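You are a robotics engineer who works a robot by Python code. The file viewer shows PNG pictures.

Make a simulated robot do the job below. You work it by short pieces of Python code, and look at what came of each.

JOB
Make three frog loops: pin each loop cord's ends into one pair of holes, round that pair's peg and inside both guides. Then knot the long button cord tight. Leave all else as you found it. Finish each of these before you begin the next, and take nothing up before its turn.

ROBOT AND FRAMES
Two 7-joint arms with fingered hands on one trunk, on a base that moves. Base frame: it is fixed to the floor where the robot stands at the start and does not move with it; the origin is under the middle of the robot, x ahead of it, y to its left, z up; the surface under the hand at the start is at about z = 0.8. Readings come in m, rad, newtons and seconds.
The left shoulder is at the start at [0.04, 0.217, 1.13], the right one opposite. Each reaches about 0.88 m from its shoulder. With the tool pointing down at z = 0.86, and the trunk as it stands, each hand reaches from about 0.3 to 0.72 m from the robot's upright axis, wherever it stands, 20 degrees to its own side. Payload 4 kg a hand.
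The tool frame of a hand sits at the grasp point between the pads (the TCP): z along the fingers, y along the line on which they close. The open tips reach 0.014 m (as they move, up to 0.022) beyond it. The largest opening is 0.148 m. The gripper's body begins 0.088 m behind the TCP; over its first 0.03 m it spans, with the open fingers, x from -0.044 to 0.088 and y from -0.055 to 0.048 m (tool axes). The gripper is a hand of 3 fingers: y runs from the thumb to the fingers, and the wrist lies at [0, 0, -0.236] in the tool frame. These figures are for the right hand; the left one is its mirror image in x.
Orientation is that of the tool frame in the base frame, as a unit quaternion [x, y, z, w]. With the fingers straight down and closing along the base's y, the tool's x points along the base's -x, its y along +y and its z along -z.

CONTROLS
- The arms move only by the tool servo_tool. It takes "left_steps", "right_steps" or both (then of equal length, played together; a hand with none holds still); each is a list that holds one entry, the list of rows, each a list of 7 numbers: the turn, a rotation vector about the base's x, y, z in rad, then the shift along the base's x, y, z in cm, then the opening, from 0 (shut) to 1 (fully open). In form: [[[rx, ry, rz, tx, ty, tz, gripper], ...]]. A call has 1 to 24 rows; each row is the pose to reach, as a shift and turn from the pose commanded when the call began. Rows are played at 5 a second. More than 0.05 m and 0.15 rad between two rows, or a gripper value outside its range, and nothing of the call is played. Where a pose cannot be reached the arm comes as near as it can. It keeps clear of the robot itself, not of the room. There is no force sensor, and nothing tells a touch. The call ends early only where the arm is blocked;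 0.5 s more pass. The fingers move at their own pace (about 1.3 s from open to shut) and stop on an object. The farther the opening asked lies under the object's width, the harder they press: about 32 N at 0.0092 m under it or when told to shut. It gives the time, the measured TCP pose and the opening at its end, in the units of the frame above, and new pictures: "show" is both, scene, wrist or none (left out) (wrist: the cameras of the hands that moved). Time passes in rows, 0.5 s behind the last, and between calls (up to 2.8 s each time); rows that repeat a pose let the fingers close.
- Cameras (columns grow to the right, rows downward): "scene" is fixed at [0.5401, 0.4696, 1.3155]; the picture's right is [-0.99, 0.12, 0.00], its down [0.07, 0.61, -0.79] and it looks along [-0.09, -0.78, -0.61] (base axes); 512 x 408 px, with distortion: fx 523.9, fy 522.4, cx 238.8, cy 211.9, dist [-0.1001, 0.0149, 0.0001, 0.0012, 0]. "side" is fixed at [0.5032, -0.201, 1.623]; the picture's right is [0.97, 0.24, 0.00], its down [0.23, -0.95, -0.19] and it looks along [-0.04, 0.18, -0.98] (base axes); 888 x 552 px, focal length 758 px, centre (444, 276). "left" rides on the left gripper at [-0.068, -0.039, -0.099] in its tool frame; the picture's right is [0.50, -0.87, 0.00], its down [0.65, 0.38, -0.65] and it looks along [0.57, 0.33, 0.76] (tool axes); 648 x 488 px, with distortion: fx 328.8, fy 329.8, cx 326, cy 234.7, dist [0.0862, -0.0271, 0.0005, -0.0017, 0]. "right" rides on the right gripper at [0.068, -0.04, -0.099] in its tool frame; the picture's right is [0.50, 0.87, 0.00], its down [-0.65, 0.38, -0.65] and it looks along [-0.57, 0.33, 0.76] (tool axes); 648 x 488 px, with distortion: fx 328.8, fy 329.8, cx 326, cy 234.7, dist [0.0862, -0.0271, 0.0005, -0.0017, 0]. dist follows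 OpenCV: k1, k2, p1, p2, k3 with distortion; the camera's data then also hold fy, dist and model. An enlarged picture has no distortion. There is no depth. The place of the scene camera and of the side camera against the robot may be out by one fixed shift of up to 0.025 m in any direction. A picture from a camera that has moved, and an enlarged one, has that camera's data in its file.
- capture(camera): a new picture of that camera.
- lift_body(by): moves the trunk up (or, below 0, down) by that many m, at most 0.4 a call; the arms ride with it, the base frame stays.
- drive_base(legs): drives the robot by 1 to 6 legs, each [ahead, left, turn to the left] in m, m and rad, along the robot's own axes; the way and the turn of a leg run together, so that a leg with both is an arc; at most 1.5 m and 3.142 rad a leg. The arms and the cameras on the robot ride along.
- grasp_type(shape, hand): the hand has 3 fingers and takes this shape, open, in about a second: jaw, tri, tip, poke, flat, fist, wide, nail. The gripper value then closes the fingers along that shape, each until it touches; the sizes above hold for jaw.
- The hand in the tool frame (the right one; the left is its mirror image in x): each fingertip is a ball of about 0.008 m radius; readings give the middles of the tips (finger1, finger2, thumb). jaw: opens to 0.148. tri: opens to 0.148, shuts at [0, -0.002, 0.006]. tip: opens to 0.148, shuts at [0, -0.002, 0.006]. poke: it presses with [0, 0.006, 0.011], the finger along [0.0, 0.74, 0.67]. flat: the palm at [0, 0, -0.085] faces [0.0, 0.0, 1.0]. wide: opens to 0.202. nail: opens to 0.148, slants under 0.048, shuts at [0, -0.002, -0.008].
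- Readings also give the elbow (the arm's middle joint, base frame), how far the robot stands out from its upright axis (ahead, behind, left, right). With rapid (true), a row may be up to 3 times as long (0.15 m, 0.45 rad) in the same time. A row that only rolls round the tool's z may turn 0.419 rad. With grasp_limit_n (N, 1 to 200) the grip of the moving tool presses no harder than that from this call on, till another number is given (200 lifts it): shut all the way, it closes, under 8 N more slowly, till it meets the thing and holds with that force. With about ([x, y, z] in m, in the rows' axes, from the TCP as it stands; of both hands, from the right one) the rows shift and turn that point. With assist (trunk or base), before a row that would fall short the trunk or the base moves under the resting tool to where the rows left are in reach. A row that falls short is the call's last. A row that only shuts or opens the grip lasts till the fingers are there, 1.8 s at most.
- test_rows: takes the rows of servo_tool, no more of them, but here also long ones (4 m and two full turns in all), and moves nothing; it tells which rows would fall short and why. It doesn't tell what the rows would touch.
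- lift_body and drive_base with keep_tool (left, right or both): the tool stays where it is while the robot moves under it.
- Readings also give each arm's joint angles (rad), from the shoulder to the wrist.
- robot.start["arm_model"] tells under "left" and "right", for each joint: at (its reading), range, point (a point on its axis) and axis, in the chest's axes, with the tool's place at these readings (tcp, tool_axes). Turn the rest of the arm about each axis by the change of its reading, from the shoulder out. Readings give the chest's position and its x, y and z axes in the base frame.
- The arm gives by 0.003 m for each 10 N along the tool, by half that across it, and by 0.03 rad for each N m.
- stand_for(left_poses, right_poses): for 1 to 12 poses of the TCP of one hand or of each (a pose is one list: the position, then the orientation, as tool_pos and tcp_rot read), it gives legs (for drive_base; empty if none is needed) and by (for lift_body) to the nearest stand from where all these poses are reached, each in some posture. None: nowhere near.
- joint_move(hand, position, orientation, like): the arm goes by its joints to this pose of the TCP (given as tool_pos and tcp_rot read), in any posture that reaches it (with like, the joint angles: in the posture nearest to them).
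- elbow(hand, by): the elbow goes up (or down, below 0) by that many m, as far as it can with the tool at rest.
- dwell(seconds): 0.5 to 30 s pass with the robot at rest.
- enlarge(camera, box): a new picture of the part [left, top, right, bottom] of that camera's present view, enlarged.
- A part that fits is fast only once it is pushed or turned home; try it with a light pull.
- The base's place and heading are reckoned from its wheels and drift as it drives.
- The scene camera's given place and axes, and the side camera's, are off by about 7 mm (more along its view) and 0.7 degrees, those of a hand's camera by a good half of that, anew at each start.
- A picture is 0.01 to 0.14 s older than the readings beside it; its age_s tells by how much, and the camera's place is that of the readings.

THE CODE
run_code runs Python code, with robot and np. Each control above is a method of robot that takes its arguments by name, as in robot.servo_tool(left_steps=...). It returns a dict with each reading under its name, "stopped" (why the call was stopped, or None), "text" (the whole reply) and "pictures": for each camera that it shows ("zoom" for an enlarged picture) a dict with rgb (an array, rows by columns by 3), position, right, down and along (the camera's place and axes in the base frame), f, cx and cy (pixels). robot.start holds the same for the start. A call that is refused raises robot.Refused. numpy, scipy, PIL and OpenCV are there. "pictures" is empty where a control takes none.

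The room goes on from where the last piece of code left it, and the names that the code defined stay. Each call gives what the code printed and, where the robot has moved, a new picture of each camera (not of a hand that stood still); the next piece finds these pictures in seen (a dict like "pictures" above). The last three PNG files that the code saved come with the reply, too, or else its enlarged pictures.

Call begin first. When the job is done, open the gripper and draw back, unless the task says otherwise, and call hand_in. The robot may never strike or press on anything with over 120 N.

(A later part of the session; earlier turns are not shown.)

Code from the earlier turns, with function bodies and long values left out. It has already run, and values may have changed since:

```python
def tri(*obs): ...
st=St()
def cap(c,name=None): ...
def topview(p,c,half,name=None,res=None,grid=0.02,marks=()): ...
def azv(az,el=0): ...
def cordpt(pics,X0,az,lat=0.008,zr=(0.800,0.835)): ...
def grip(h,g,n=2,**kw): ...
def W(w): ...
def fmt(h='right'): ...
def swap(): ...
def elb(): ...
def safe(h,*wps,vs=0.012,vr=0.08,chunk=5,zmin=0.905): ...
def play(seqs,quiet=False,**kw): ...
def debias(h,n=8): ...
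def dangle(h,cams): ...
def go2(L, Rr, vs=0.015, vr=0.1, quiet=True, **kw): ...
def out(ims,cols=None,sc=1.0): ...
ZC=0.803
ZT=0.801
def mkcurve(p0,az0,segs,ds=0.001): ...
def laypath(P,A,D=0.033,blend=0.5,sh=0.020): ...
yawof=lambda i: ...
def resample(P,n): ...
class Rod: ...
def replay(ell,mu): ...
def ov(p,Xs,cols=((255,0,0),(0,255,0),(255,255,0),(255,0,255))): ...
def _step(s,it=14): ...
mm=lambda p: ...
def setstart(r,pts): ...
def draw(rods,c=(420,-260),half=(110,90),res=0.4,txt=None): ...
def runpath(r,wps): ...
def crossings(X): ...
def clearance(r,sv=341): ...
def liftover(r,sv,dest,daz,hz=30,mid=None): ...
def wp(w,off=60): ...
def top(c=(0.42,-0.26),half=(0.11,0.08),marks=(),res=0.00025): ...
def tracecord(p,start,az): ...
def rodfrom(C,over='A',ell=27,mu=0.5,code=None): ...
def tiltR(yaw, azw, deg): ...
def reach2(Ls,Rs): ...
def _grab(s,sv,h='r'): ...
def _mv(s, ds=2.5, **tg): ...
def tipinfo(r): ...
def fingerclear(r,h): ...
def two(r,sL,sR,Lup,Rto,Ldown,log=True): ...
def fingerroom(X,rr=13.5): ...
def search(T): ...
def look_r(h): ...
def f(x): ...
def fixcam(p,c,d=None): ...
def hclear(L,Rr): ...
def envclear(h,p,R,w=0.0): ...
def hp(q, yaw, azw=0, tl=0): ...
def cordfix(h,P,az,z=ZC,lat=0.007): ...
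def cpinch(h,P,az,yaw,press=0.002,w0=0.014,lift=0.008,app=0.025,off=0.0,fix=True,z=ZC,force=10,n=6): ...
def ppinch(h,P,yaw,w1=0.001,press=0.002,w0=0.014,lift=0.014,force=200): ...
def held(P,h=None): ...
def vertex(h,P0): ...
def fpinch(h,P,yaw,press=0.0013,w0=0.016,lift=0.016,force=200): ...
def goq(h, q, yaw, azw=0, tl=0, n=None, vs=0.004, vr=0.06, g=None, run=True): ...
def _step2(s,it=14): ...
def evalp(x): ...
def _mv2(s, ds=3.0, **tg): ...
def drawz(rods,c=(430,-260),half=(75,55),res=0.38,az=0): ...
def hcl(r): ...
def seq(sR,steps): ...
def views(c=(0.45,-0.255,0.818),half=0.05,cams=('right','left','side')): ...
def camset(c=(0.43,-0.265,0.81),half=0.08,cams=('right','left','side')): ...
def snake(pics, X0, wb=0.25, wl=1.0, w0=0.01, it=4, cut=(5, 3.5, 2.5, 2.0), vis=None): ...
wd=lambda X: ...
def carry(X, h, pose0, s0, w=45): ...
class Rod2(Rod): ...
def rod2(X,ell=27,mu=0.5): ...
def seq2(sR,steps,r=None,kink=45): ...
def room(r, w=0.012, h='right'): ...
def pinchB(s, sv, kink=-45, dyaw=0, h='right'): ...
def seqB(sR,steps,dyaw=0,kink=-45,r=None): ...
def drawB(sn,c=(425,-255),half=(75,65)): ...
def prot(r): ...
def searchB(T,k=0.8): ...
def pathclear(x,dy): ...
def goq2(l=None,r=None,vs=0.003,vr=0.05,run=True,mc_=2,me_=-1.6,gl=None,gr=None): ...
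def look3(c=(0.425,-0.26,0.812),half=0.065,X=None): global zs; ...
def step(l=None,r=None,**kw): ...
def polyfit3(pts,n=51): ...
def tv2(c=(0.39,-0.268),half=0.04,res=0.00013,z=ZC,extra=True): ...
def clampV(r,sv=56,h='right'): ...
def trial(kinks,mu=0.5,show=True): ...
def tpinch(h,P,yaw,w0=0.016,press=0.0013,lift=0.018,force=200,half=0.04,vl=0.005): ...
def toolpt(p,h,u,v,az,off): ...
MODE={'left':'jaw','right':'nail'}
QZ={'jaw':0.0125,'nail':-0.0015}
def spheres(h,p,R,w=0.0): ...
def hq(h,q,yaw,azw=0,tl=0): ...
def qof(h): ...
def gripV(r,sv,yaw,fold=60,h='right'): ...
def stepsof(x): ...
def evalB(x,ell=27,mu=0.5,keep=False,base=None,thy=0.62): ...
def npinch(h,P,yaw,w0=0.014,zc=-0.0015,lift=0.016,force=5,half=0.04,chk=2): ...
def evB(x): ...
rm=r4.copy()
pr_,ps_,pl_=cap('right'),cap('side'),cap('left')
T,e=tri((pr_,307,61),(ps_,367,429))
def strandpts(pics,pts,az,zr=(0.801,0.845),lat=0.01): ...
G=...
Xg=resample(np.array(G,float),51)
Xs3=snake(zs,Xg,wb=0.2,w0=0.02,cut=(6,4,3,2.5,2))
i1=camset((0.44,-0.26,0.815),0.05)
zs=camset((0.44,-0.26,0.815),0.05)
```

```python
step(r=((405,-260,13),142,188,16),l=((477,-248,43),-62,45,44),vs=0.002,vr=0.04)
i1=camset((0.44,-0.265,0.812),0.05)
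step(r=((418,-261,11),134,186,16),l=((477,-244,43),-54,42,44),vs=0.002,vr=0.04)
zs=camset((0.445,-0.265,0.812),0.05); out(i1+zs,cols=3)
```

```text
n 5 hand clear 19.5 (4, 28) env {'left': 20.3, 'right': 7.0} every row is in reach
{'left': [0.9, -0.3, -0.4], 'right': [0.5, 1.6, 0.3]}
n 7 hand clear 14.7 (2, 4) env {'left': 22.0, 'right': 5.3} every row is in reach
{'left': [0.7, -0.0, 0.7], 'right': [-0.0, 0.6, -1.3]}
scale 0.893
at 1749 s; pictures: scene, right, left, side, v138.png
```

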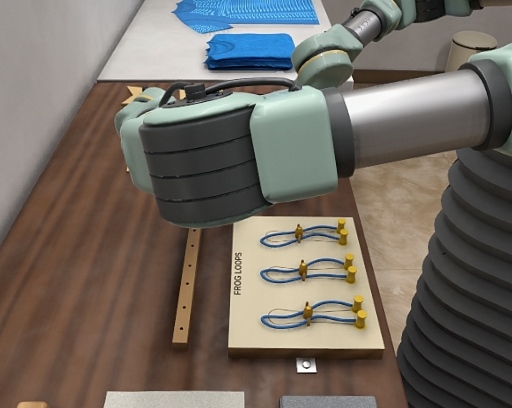

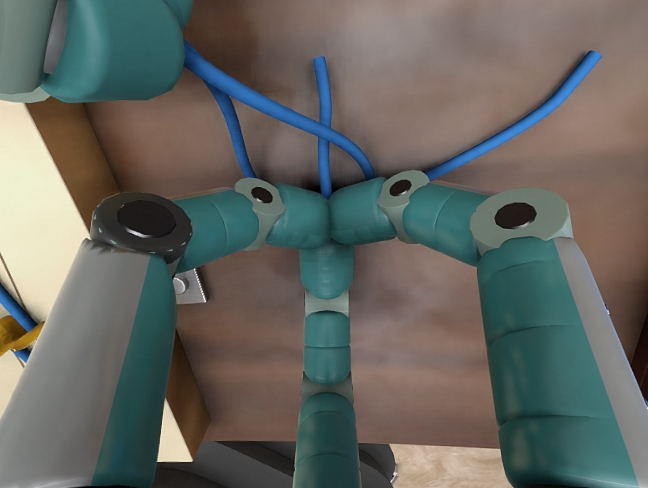

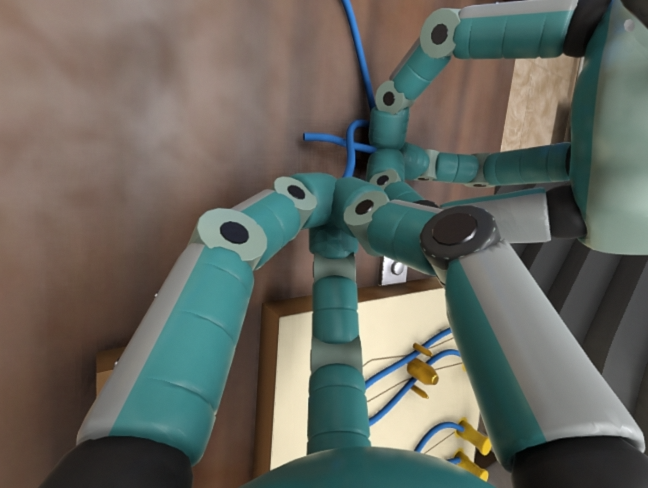

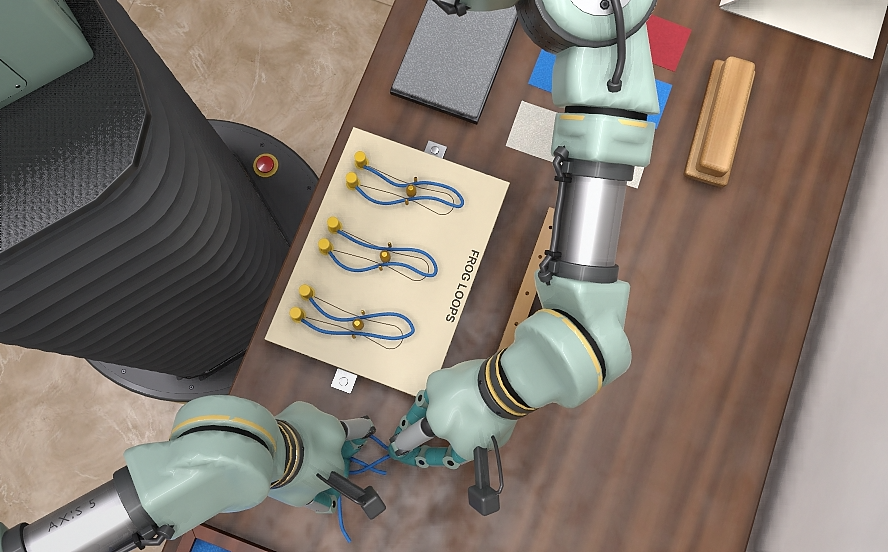

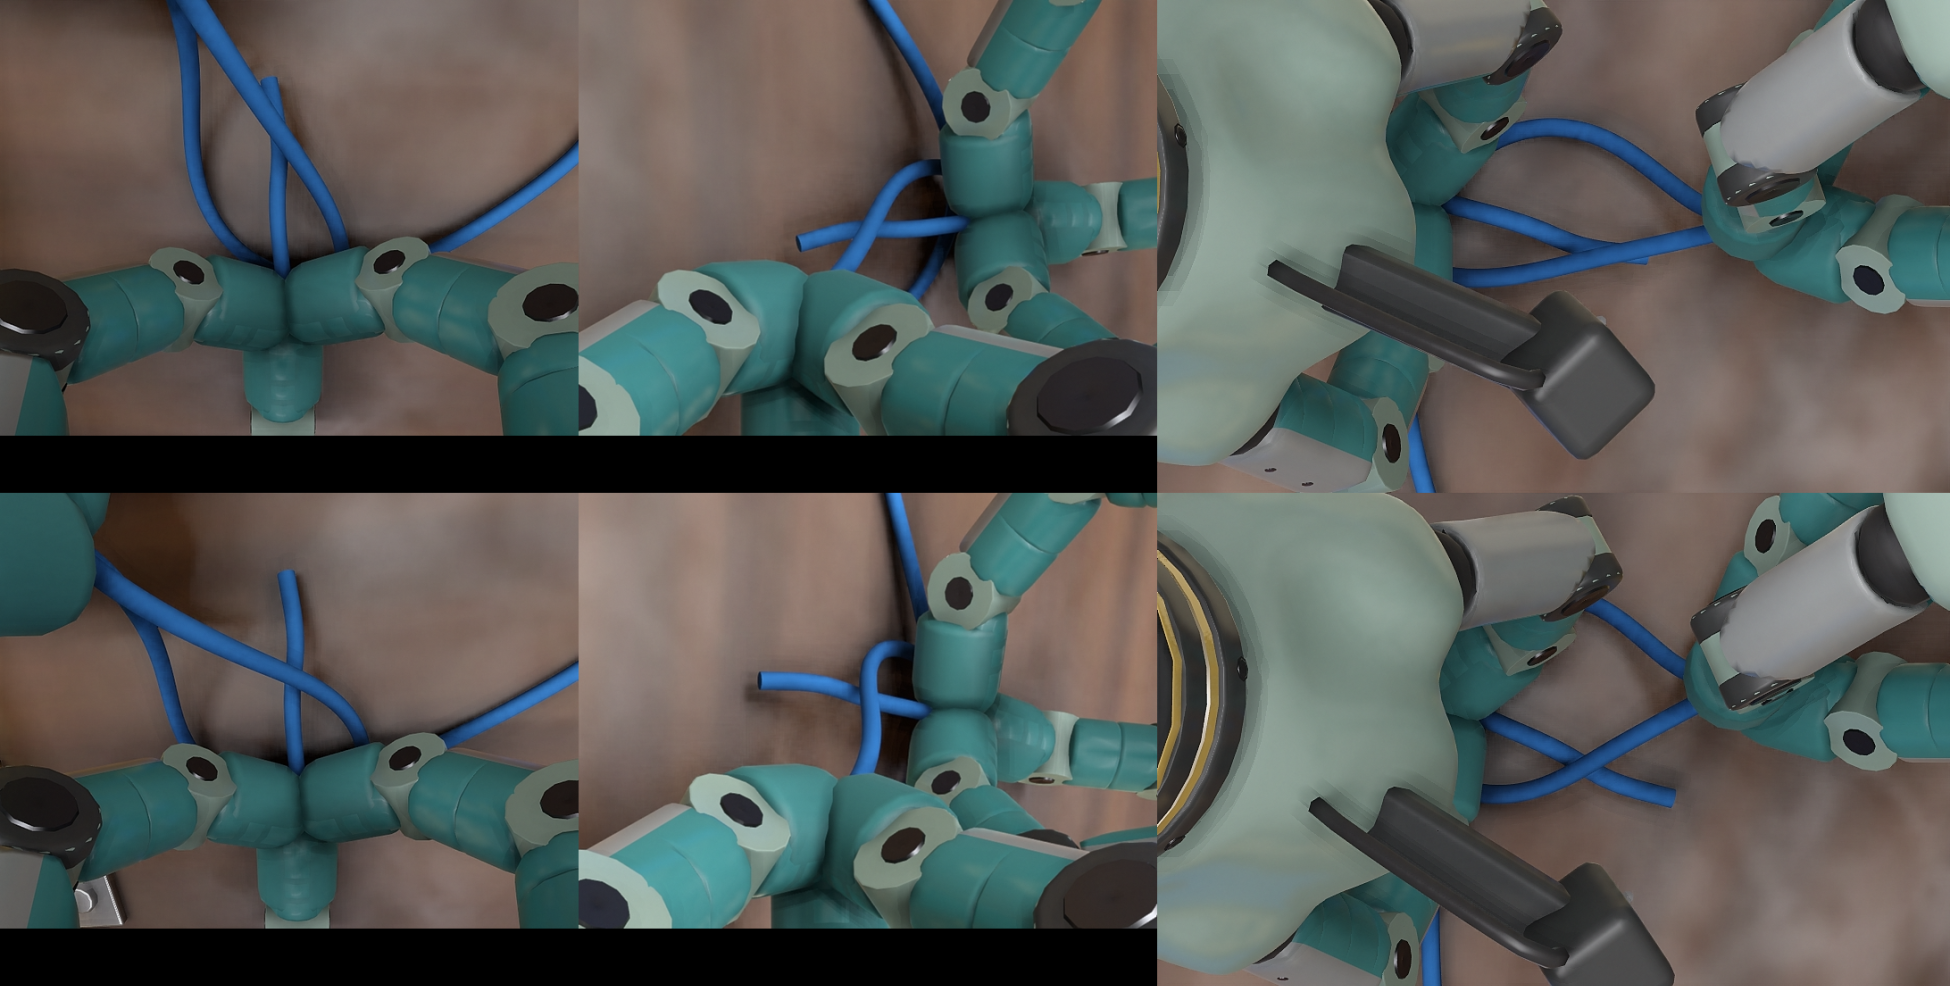

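```python
step(r=((425,-266,10),119,180,16),l=((472,-240,37),-42,36,43),vs=0.002,vr=0.04)
i1=camset((0.445,-0.27,0.812),0.05)
step(r=((427,-270,9),110,175,16),l=((470,-232,26),-28,32,40),vs=0.002,vr=0.04)
zs=camset((0.445,-0.27,0.812),0.05); out(i1+zs,cols=3)
```

```text
n 7 hand clear -5.0 (2, 4) env {'left': 22.1, 'right': 4.9} every row is in reach
Traceback (most recent call last):
  File "code241", line 1, in <module>
    step(r=((425,-266,10),119,180,16),l=((472,-240,37),-42,36,43),vs=0.002,vr=0.04)
    ~~~~^^^^^^^^^^^^^^^^^^^^^^^^^^^^^^^^^^^^^^^^^^^^^^^^^^^^^^^^^^^^^^^^^^^^^^^^^^^
  File "code199", line 24, in step
    goq2(l=l,r=r,**kw)
    ~~~~^^^^^^^^^^^^^^
AssertionError
at 1751 s; pictures: scene, side
```

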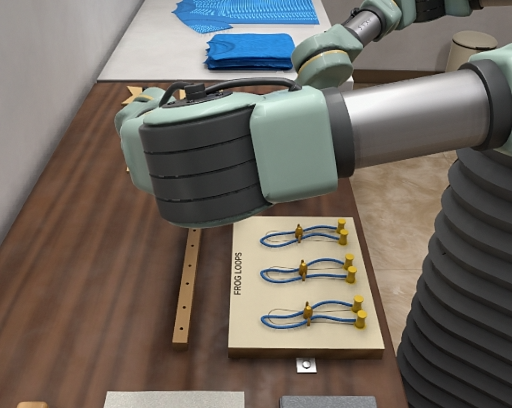

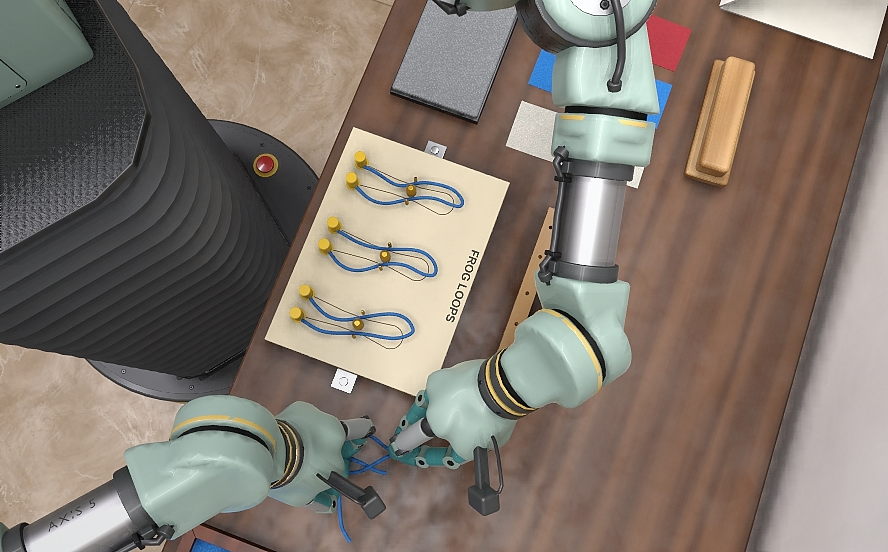

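```python
def bestlean(qr,yr,ql,yls=(-54,-40,-25,-10),top=4):
    o=[]
    for azr in (170,190,210,230):
        for tr in (16,20,24,28):
            Rr=hq('right',qr,yr,azr,tr); er=envclear('right',*Rr)[0]
            if er<1: continue
            for yl in yls:
                for azl in (0,15,30,45):
                    for tl in (36,44,52):
                        L=hq('left',ql,yl,azl,tl); el=envclear('left',*L)[0]
                        if el<2: continue
                        o.append((float(hclear((*L,0),(*Rr,0))[0]),azr,tr,float(er),yl,azl,tl,float(el)))
    o.sort(reverse=True); return o[:top]
for qr,yr,ql in (((422,-266,10),122,(476,-240,28)),((424,-270,10),112,(474,-234,20)),((426,-274,10),102,(470,-232,18))):
    print(qr,yr,ql,bestlean(qr,yr,ql))
```

```text
(422, -266, 10) 122 (476, -240, 28) [(24.0, 210, 28, 3.5, -10, 30, 52, 12.4), (23.8, 210, 28, 3.5, -10, 15, 52, 12.2), (23.4, 210, 28, 3.5, -10, 45, 52, 8.6), (23.3, 210, 28, 3.5, -10, 0, 52, 13.2)]
(424, -270, 10) 112 (474, -234, 20) [(24.4, 210, 28, 2.3, -10, 15, 52, 4.2), (24.1, 190, 28, 1.6, -10, 15, 52, 4.2), (22.6, 210, 28, 2.3, -25, 45, 52, 4.0), (22.5, 210, 28, 2.3, -10, 0, 52, 5.2)]
(426, -274, 10) 102 (470, -232, 18) [(23.3, 210, 24, 2.3, -25, 45, 52, 2.0), (23.1, 190, 28, 3.5, -25, 45, 52, 2.0), (22.6, 190, 28, 3.5, -10, 15, 52, 2.2), (21.8, 230, 20, 2.2, -25, 45, 52, 2.0)]
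at 1751 s; pictures: none, as the robot has not moved
```

```python
step(r=((421,-266,10),123,200,22),l=((477,-241,32),-38,32,48),vs=0.002,vr=0.04)
i1=camset((0.445,-0.27,0.812),0.05)
step(r=((423,-270,10),113,200,23),l=((475,-235,21),-26,26,49),vs=0.002,vr=0.04)
zs=camset((0.445,-0.27,0.812),0.05); out(i1+zs,cols=3)
```

```text
n 10 hand clear 12.5 (2, 4) env {'left': 18.1, 'right': 3.9} every row is in reach
{'left': [1.4, -0.4, 0.7], 'right': [-0.8, 0.4, 0.5]}
n 7 hand clear 14.1 (2, 4) env {'left': 8.0, 'right': 4.0} every row is in reach
{'left': [1.1, -0.6, 0.9], 'right': [-1.6, 0.3, 0.8]}
scale 0.893
at 1761 s; pictures: scene, right, left, side, v139.png
```

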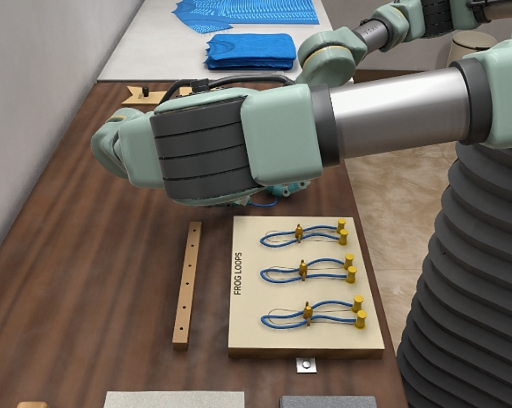

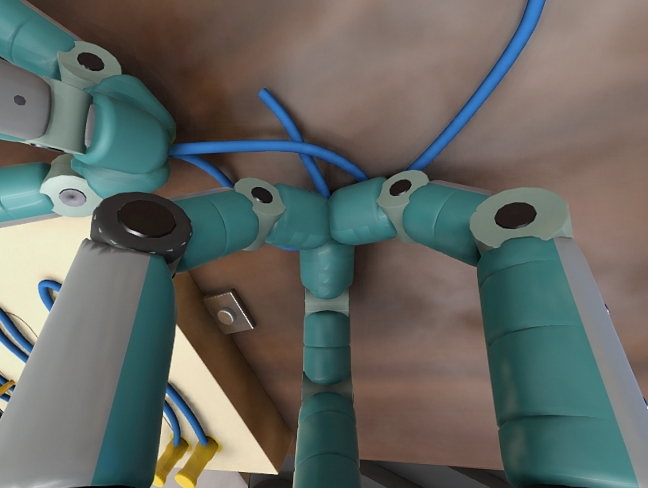

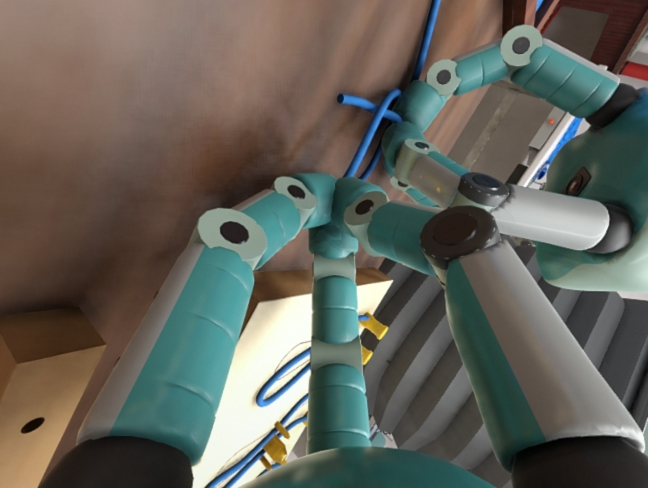

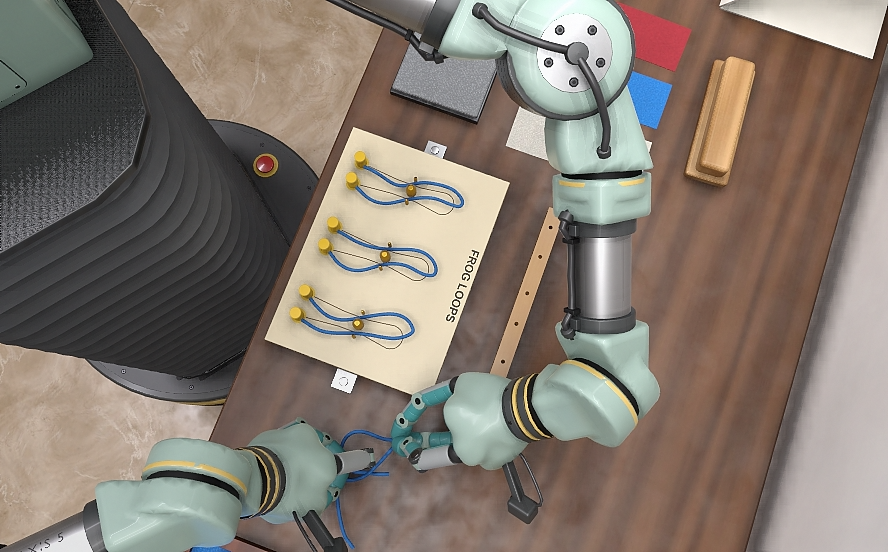

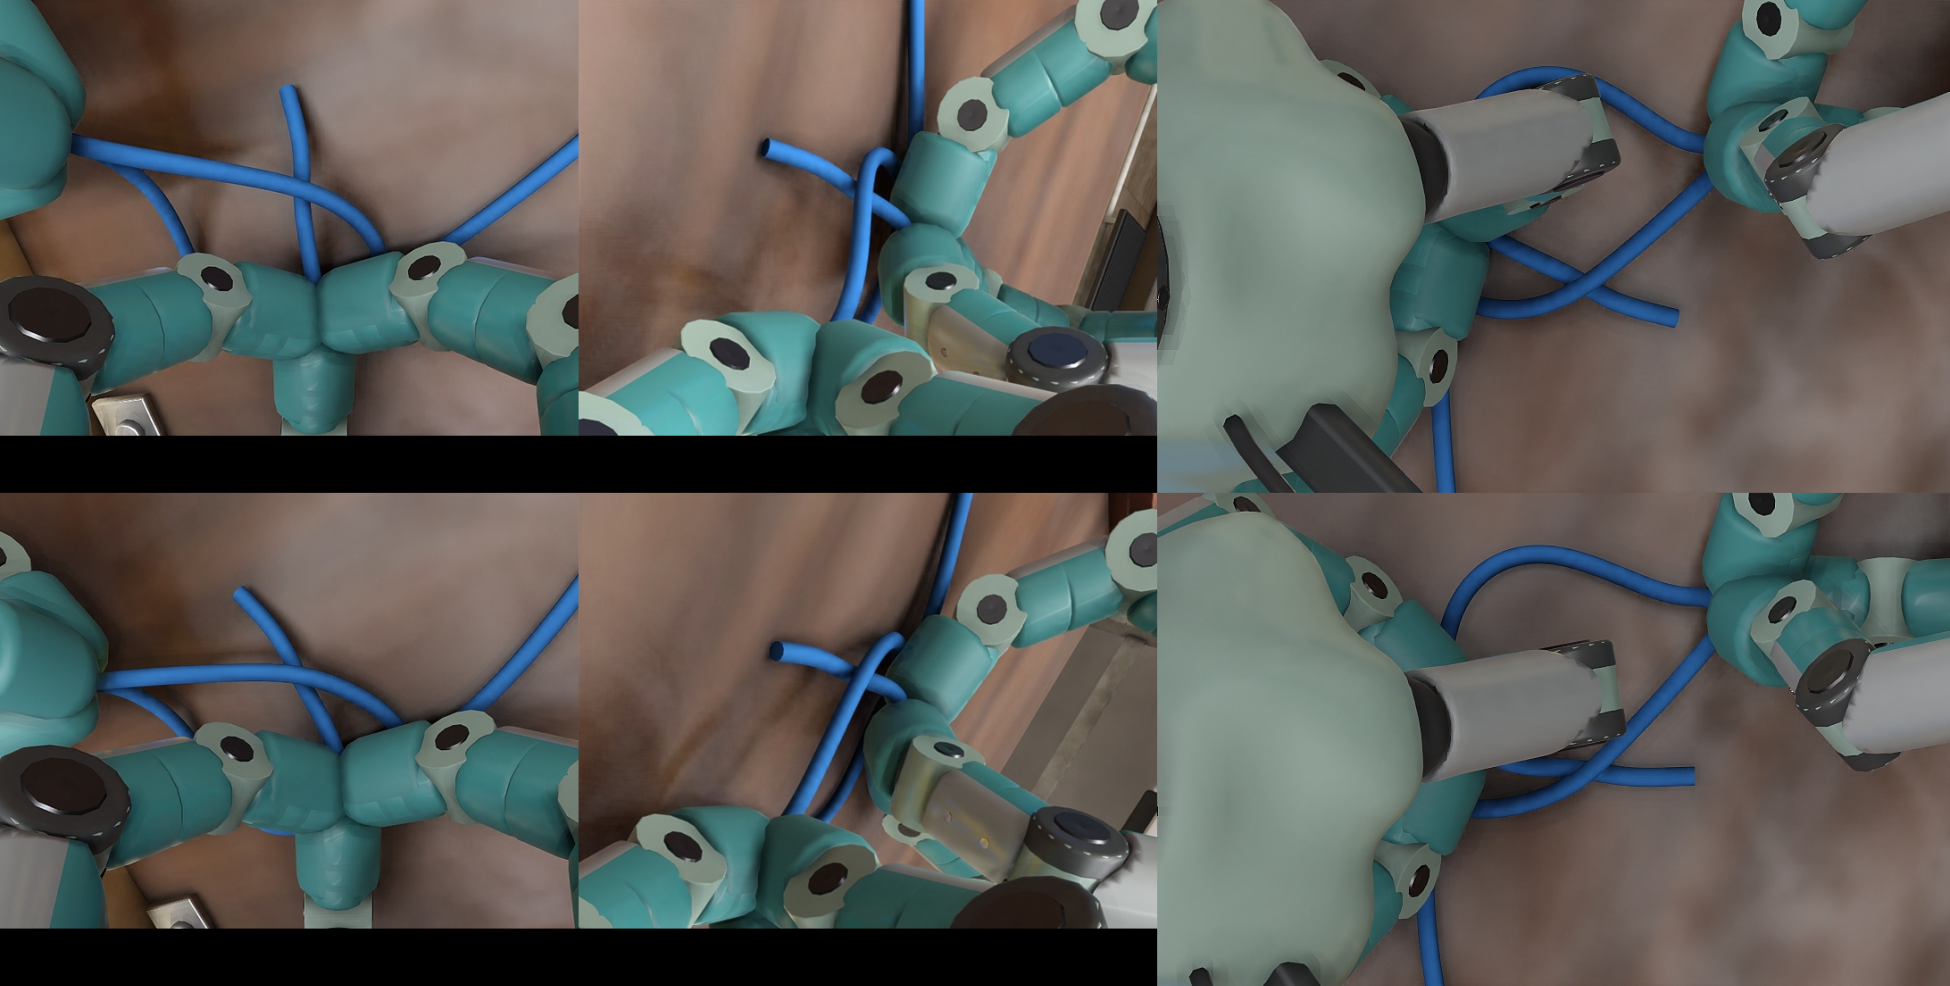

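```python
pr_,ps_,pl_=cap('right'),cap('side'),cap('left')
T,e=tri((pr_,263,93),(pl_,340,98)); print('tip',((T-[0,0,ZT])*1000).round(1),e)
T,e=tri((pr_,301,149),(pl_,381,110)); print('X',((T-[0,0,ZT])*1000).round(1),e)
for ql in ((476,-243,30),(474,-246,38),(474,-252,44),(478,-254,38)):
    print(ql,[(yr,tr,float(hclear((*hq('left',ql,-26,20,52),0),(*hq('right',(423,-270,10),yr,205,tr),0))[0])) for yr in (113,100) for tr in (18,24,28)])
print(st.r['left_joint angles'],st.r['left_elbow'],st.r['right_joint angles'])
```

```text
tip [ 471.9 -270.6    0.1] [0.00045122164910590067, 0.0004512216491057936]
X [ 448.8 -274.9    7.8] [8.550190585888479e-05, 8.550190585886128e-05]
(476, -243, 30) [(113, 18, 10.3), (113, 24, 16.7), (113, 28, 20.2), (100, 18, 9.3), (100, 24, 15.9), (100, 28, 20.4)]
(474, -246, 38) [(113, 18, 6.2), (113, 24, 12.7), (113, 28, 16.8), (100, 18, 5.1), (100, 24, 11.3), (100, 28, 15.6)]
(474, -252, 44) [(113, 18, 4.3), (113, 24, 10.3), (113, 28, 14.4), (100, 18, 2.2), (100, 24, 8.7), (100, 28, 13.2)]
(478, -254, 38) [(113, 18, 10.0), (113, 24, 15.7), (113, 28, 18.8), (100, 18, 7.1), (100, 24, 13.4), (100, 28, 17.6)]
[1.353, 0.749, -1.845, 1.213, -1.018, 1.356, -1.545] [0.5398, 0.0827, 1.1115] [1.251, 0.152, -1.623, 1.587, -2.384, 1.288, -0.065]
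at 1764 s; pictures: none, as the robot has not moved
```

```python
step(r=((423,-270,11),113,200,24),l=((474,-244,39),-26,20,52),vs=0.002,vr=0.04)
zs=camset((0.445,-0.27,0.812),0.05); out(zs,cols=3)
```

```text
n 11 hand clear 13.4 (2, 4) env {'left': 9.4, 'right': 5.0} every row is in reach
{'left': [0.6, 0.7, -0.2], 'right': [-0.8, 2.8, 0.7]}
scale 0.893
at 1770 s; pictures: scene, left, side, v140.png
```

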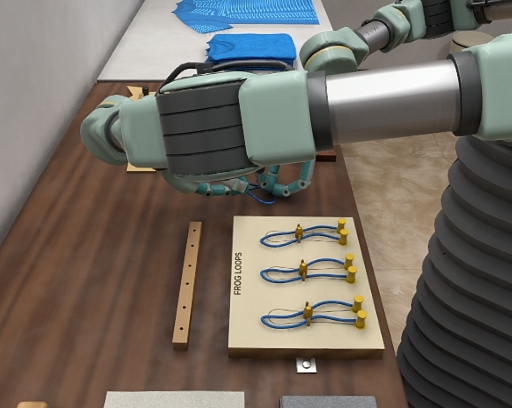

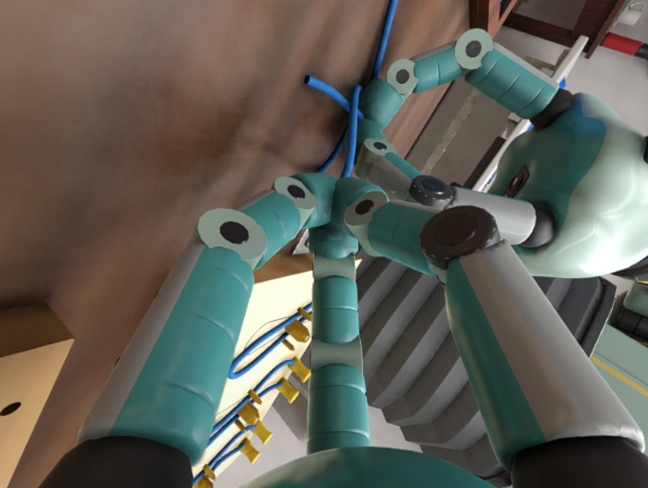

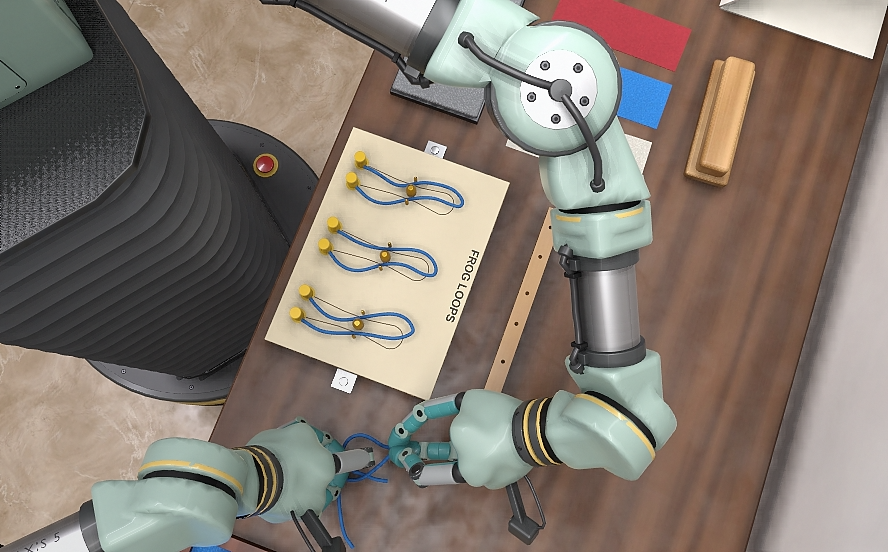

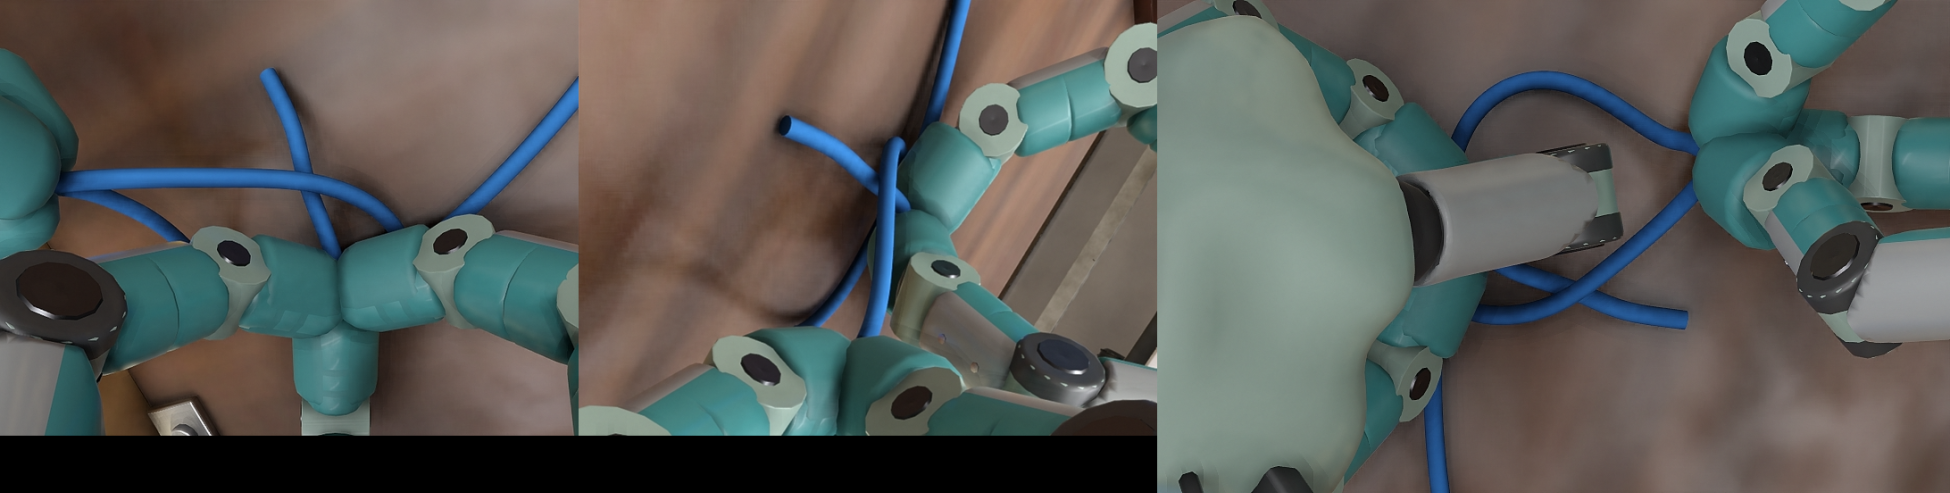

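```python
MODE['left']='nail'
for yr,hd in ((113,-20),(100,-35)):
  for azr,tr,zq in ((200,24,10),(170,28,11),(170,34,14),(150,34,14)):
    Rr=hq('right',(423,-270,zq),yr,azr,tr); row=[]
    for d in (40,44):
        q=np.array([423,-270,0])+d*azv(hd); o=sorted([(float(hclear((*hq('left',q,yl),0.012),(*Rr,0))[0]),yl) for yl in range(-180,180,10)],reverse=True); row.append((d,o[:4]))
    print(yr,azr,tr,zq,'env',envclear('right',*Rr)[0],row)
MODE['left']='jaw'
```

```text
113 200 24 10 env 4.7 [(40, [(-16.4, 170), (-16.4, 160), (-16.4, 150), (-16.4, 140)]), (44, [(-14.3, 170), (-14.3, 160), (-14.3, 150), (-14.3, 140)])]
113 170 28 11 env -0.6 [(40, [(-27.4, 170), (-27.4, 160), (-27.4, 150), (-27.4, 140)]), (44, [(-25.4, 170), (-25.4, 160), (-25.4, 150), (-25.4, 140)])]
113 170 34 14 env -0.7 [(40, [(-18.6, 160), (-18.6, 150), (-18.6, 140), (-18.6, 130)]), (44, [(-15.9, 160), (-15.9, 150), (-15.9, 140), (-15.9, 130)])]
113 150 34 14 env -2.4 [(40, [(-32.4, 160), (-32.4, 150), (-32.4, 140), (-32.4, 130)]), (44, [(-28.6, 160), (-28.6, 150), (-28.6, 140), (-28.6, 130)])]
100 200 24 10 env 3.5 [(40, [(-21.5, 170), (-21.5, 160), (-21.5, 150), (-21.5, 140)]), (44, [(-18.2, 170), (-18.2, 160), (-18.2, 150), (-18.2, 140)])]
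100 170 28 11 env 1.2 [(40, [(-19.8, 150), (-19.8, 140), (-19.8, 130), (-19.8, 120)]), (44, [(-18.7, 150), (-18.7, 140), (-18.7, 130), (-18.7, 120)])]
100 170 34 14 env 1.4 [(40, [(-10.2, 60), (-10.2, 50), (-10.2, -60), (-10.2, -70)]), (44, [(-8.5, 60), (-8.5, 50), (-8.5, -60), (-8.5, -70)])]
100 150 34 14 env -1.5 [(40, [(-24.6, 150), (-24.6, 140), (-24.6, 130), (-24.6, 120)]), (44, [(-21.5, 150), (-21.5, 140), (-21.5, 130), (-21.5, 120)])]
at 1770 s; pictures: none, as the robot has not moved
```

```python
step(r=((423,-271,10),108,200,22),l=((474,-240,27),-26,20,48),vs=0.002,vr=0.04)
step(l=((474,-237,16),-26,18,44),vs=0.002,vr=0.04)
print(envclear('left',*st.cmd['left'],0.012),hclear((*st.cmd['left'],0.012),(*st.cmd['right'],0)))
i1=camset((0.445,-0.27,0.812),0.05)
grip('left',W(0.012),n=4)
i2=camset((0.445,-0.27,0.812),0.05)
out(i1+i2,cols=3)
```

```text
n 7 hand clear 12.0 (2, 4) env {'left': 14.0, 'right': 5.2} every row is in reach
{'left': [2.5, 0.4, 0.4], 'right': [0.1, 0.8, 2.2]}
n 6 hand clear 12.7 (2, 4) env {'left': 5.0} every row is in reach
{'left': [1.6, -0.6, 0.1]}
(np.float64(-0.5), 18) (np.float64(9.8), 2, 3)
scale 0.893
at 1779 s; pictures: scene, right, left, side, v141.png
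```

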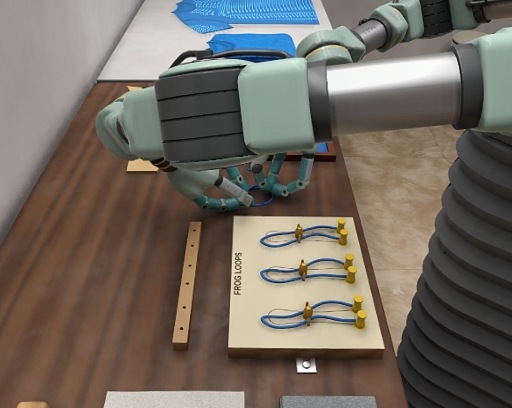

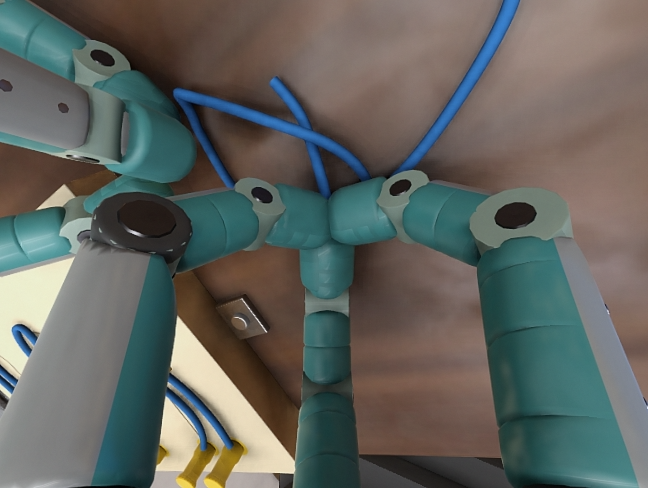

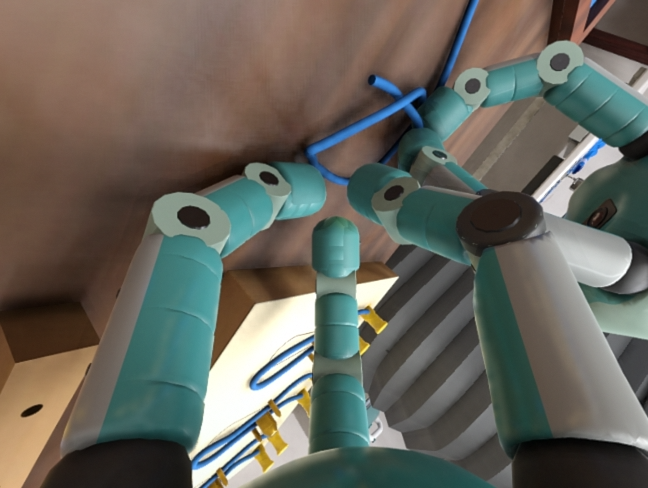

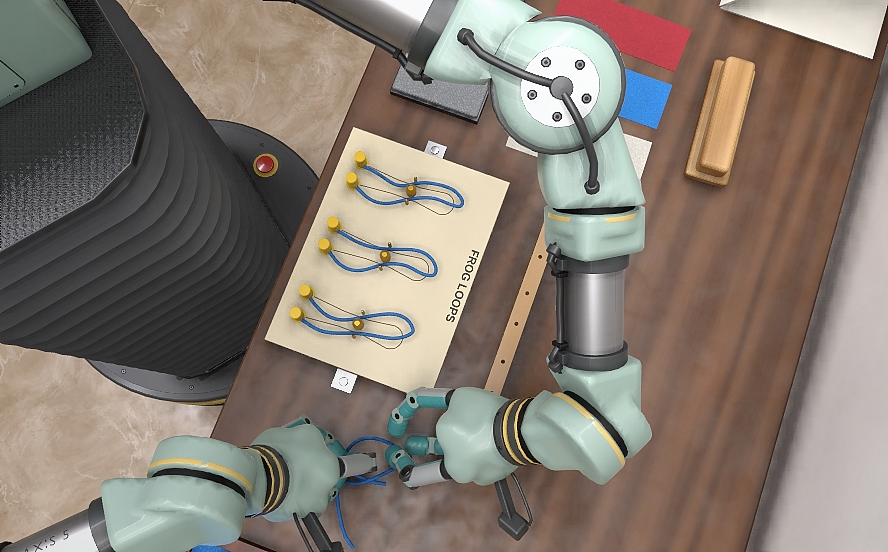

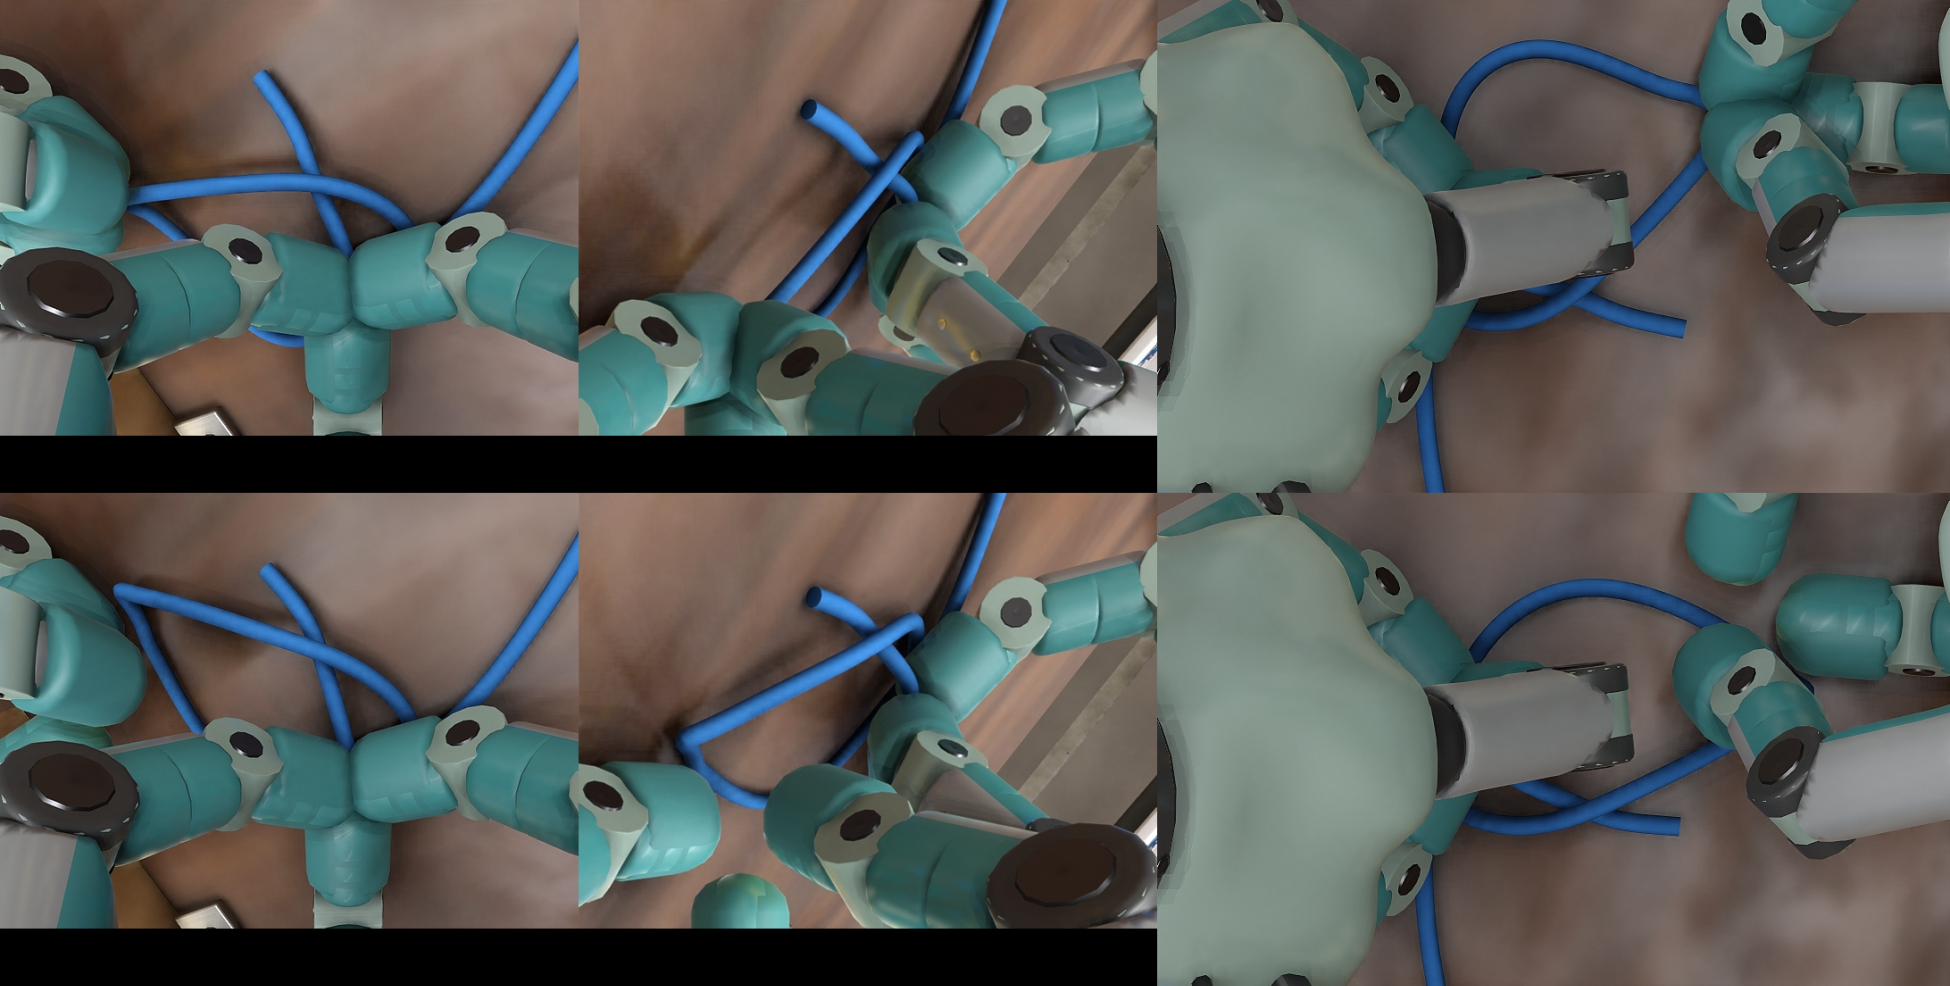

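```python
import inspect
for h in ('left','right'): print(h,qof(h).round(1),st.g[h],MODE[h],fmt(h))
print(QZ)
look3((0.455,-0.275,0.805),0.07)
```

```text
left [ 474. -237.   16.] 0.08108108108108109 jaw r [13.8 14.5 13.8] z [5.6 6.5 5.8] w 11.5
right [ 423. -271.   10.] 0.0 nail r [8.6 7.9 5.9] z [-6.1 -7.3 -6.2] w 0.0
{'jaw': 0.0125, 'nail': -0.0015}
scale 0.893
at 1779 s; pictures: v142.png
```

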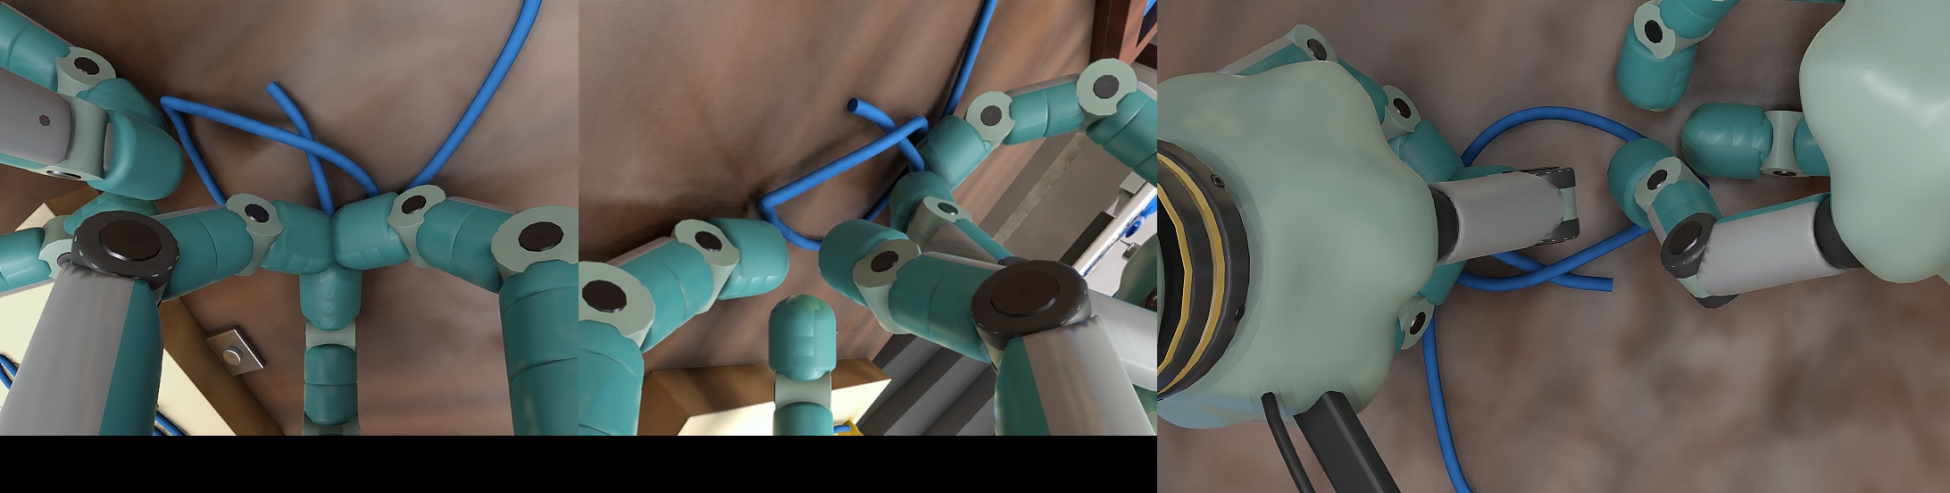

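```python
goq2(l=((476,-235,30),-26,18,44),vs=0.003)
goq2(l=((492,-230,50),-26,18,44),vs=0.005)
look3((0.455,-0.275,0.805),0.07)
```

```text
n 5 hand clear 7.7 (2, 4) env {'left': 2.3} every row is in reach
{'left': [1.6, -0.6, -0.4]}
n 6 hand clear 9.8 (2, 4) env {'left': 16.8} every row is in reach
{'left': [2.4, -0.3, -0.4]}
scale 0.893
at 1782 s; pictures: scene, left, side, v143.png
```

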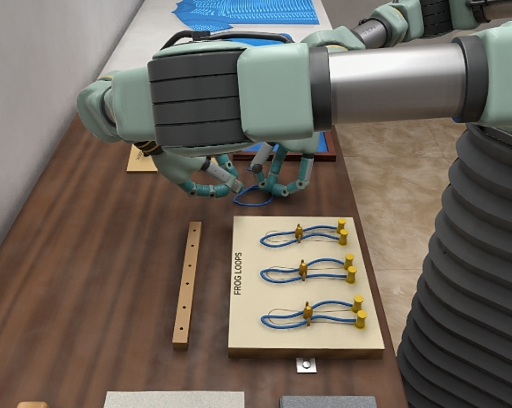

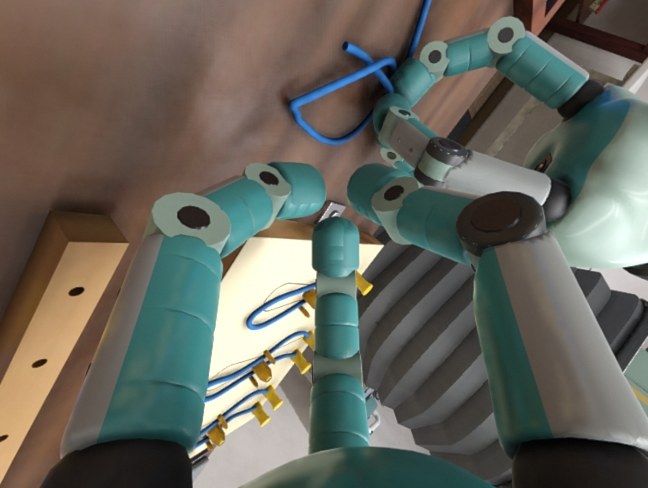

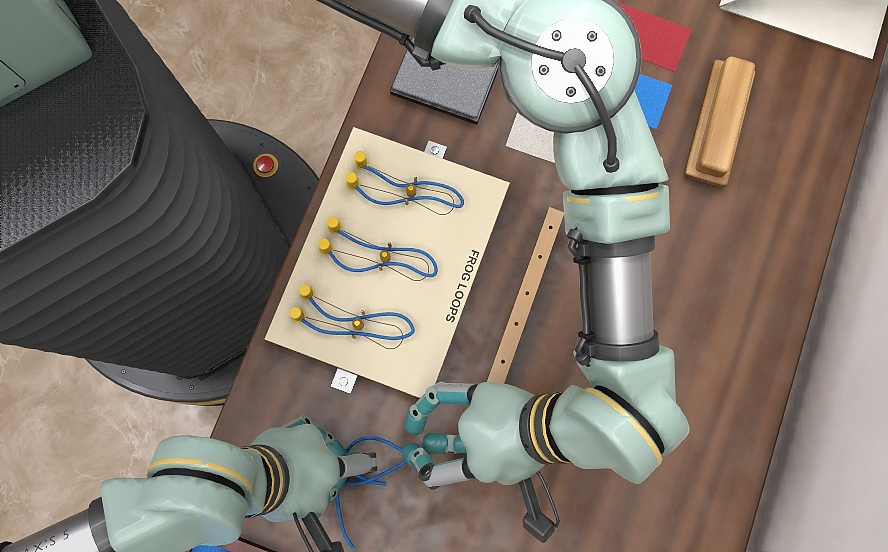

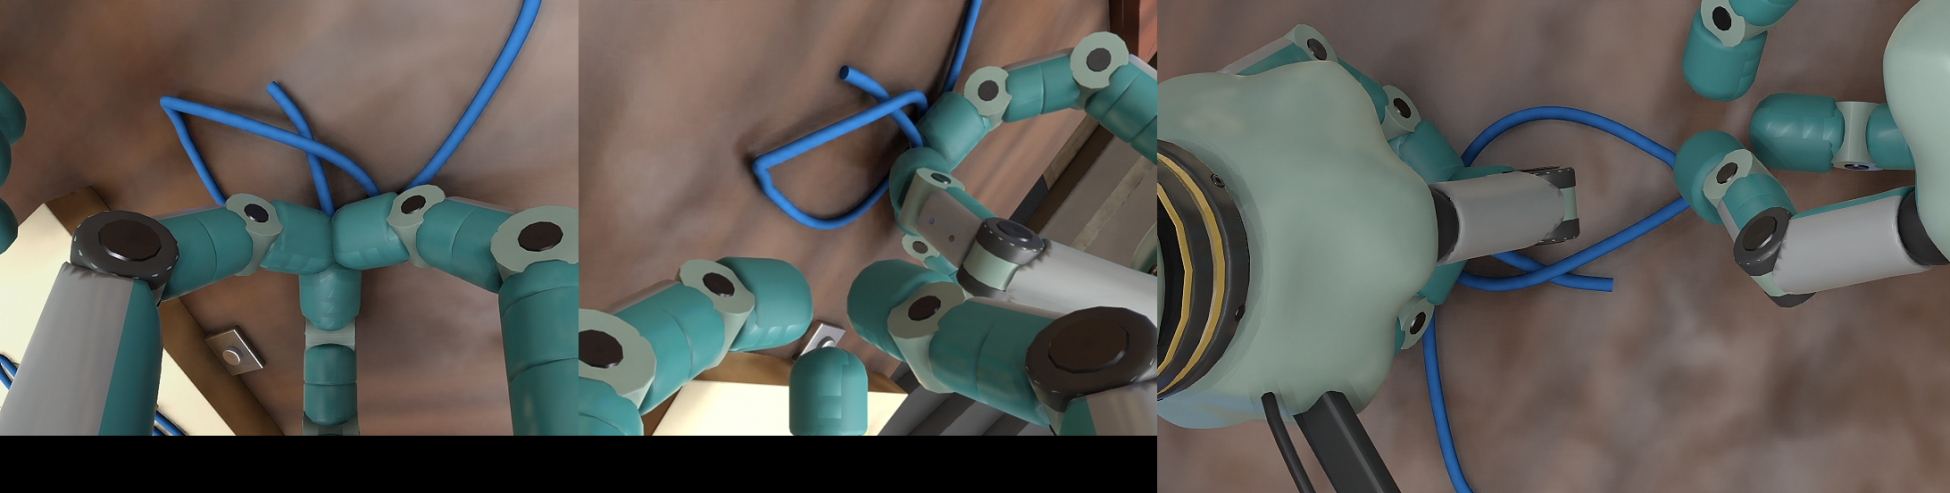

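```python
c=(0.462,-0.270,ZC); zs=camset(c,0.045)
out([topview(p,c,0.045,grid=0.01,res=0.00014) for p in zs],cols=3)
out([p['rgb'] for p in zs],cols=3)
```

```text
scale 0.893
at 1782 s; pictures: v144.png, v145.png
```

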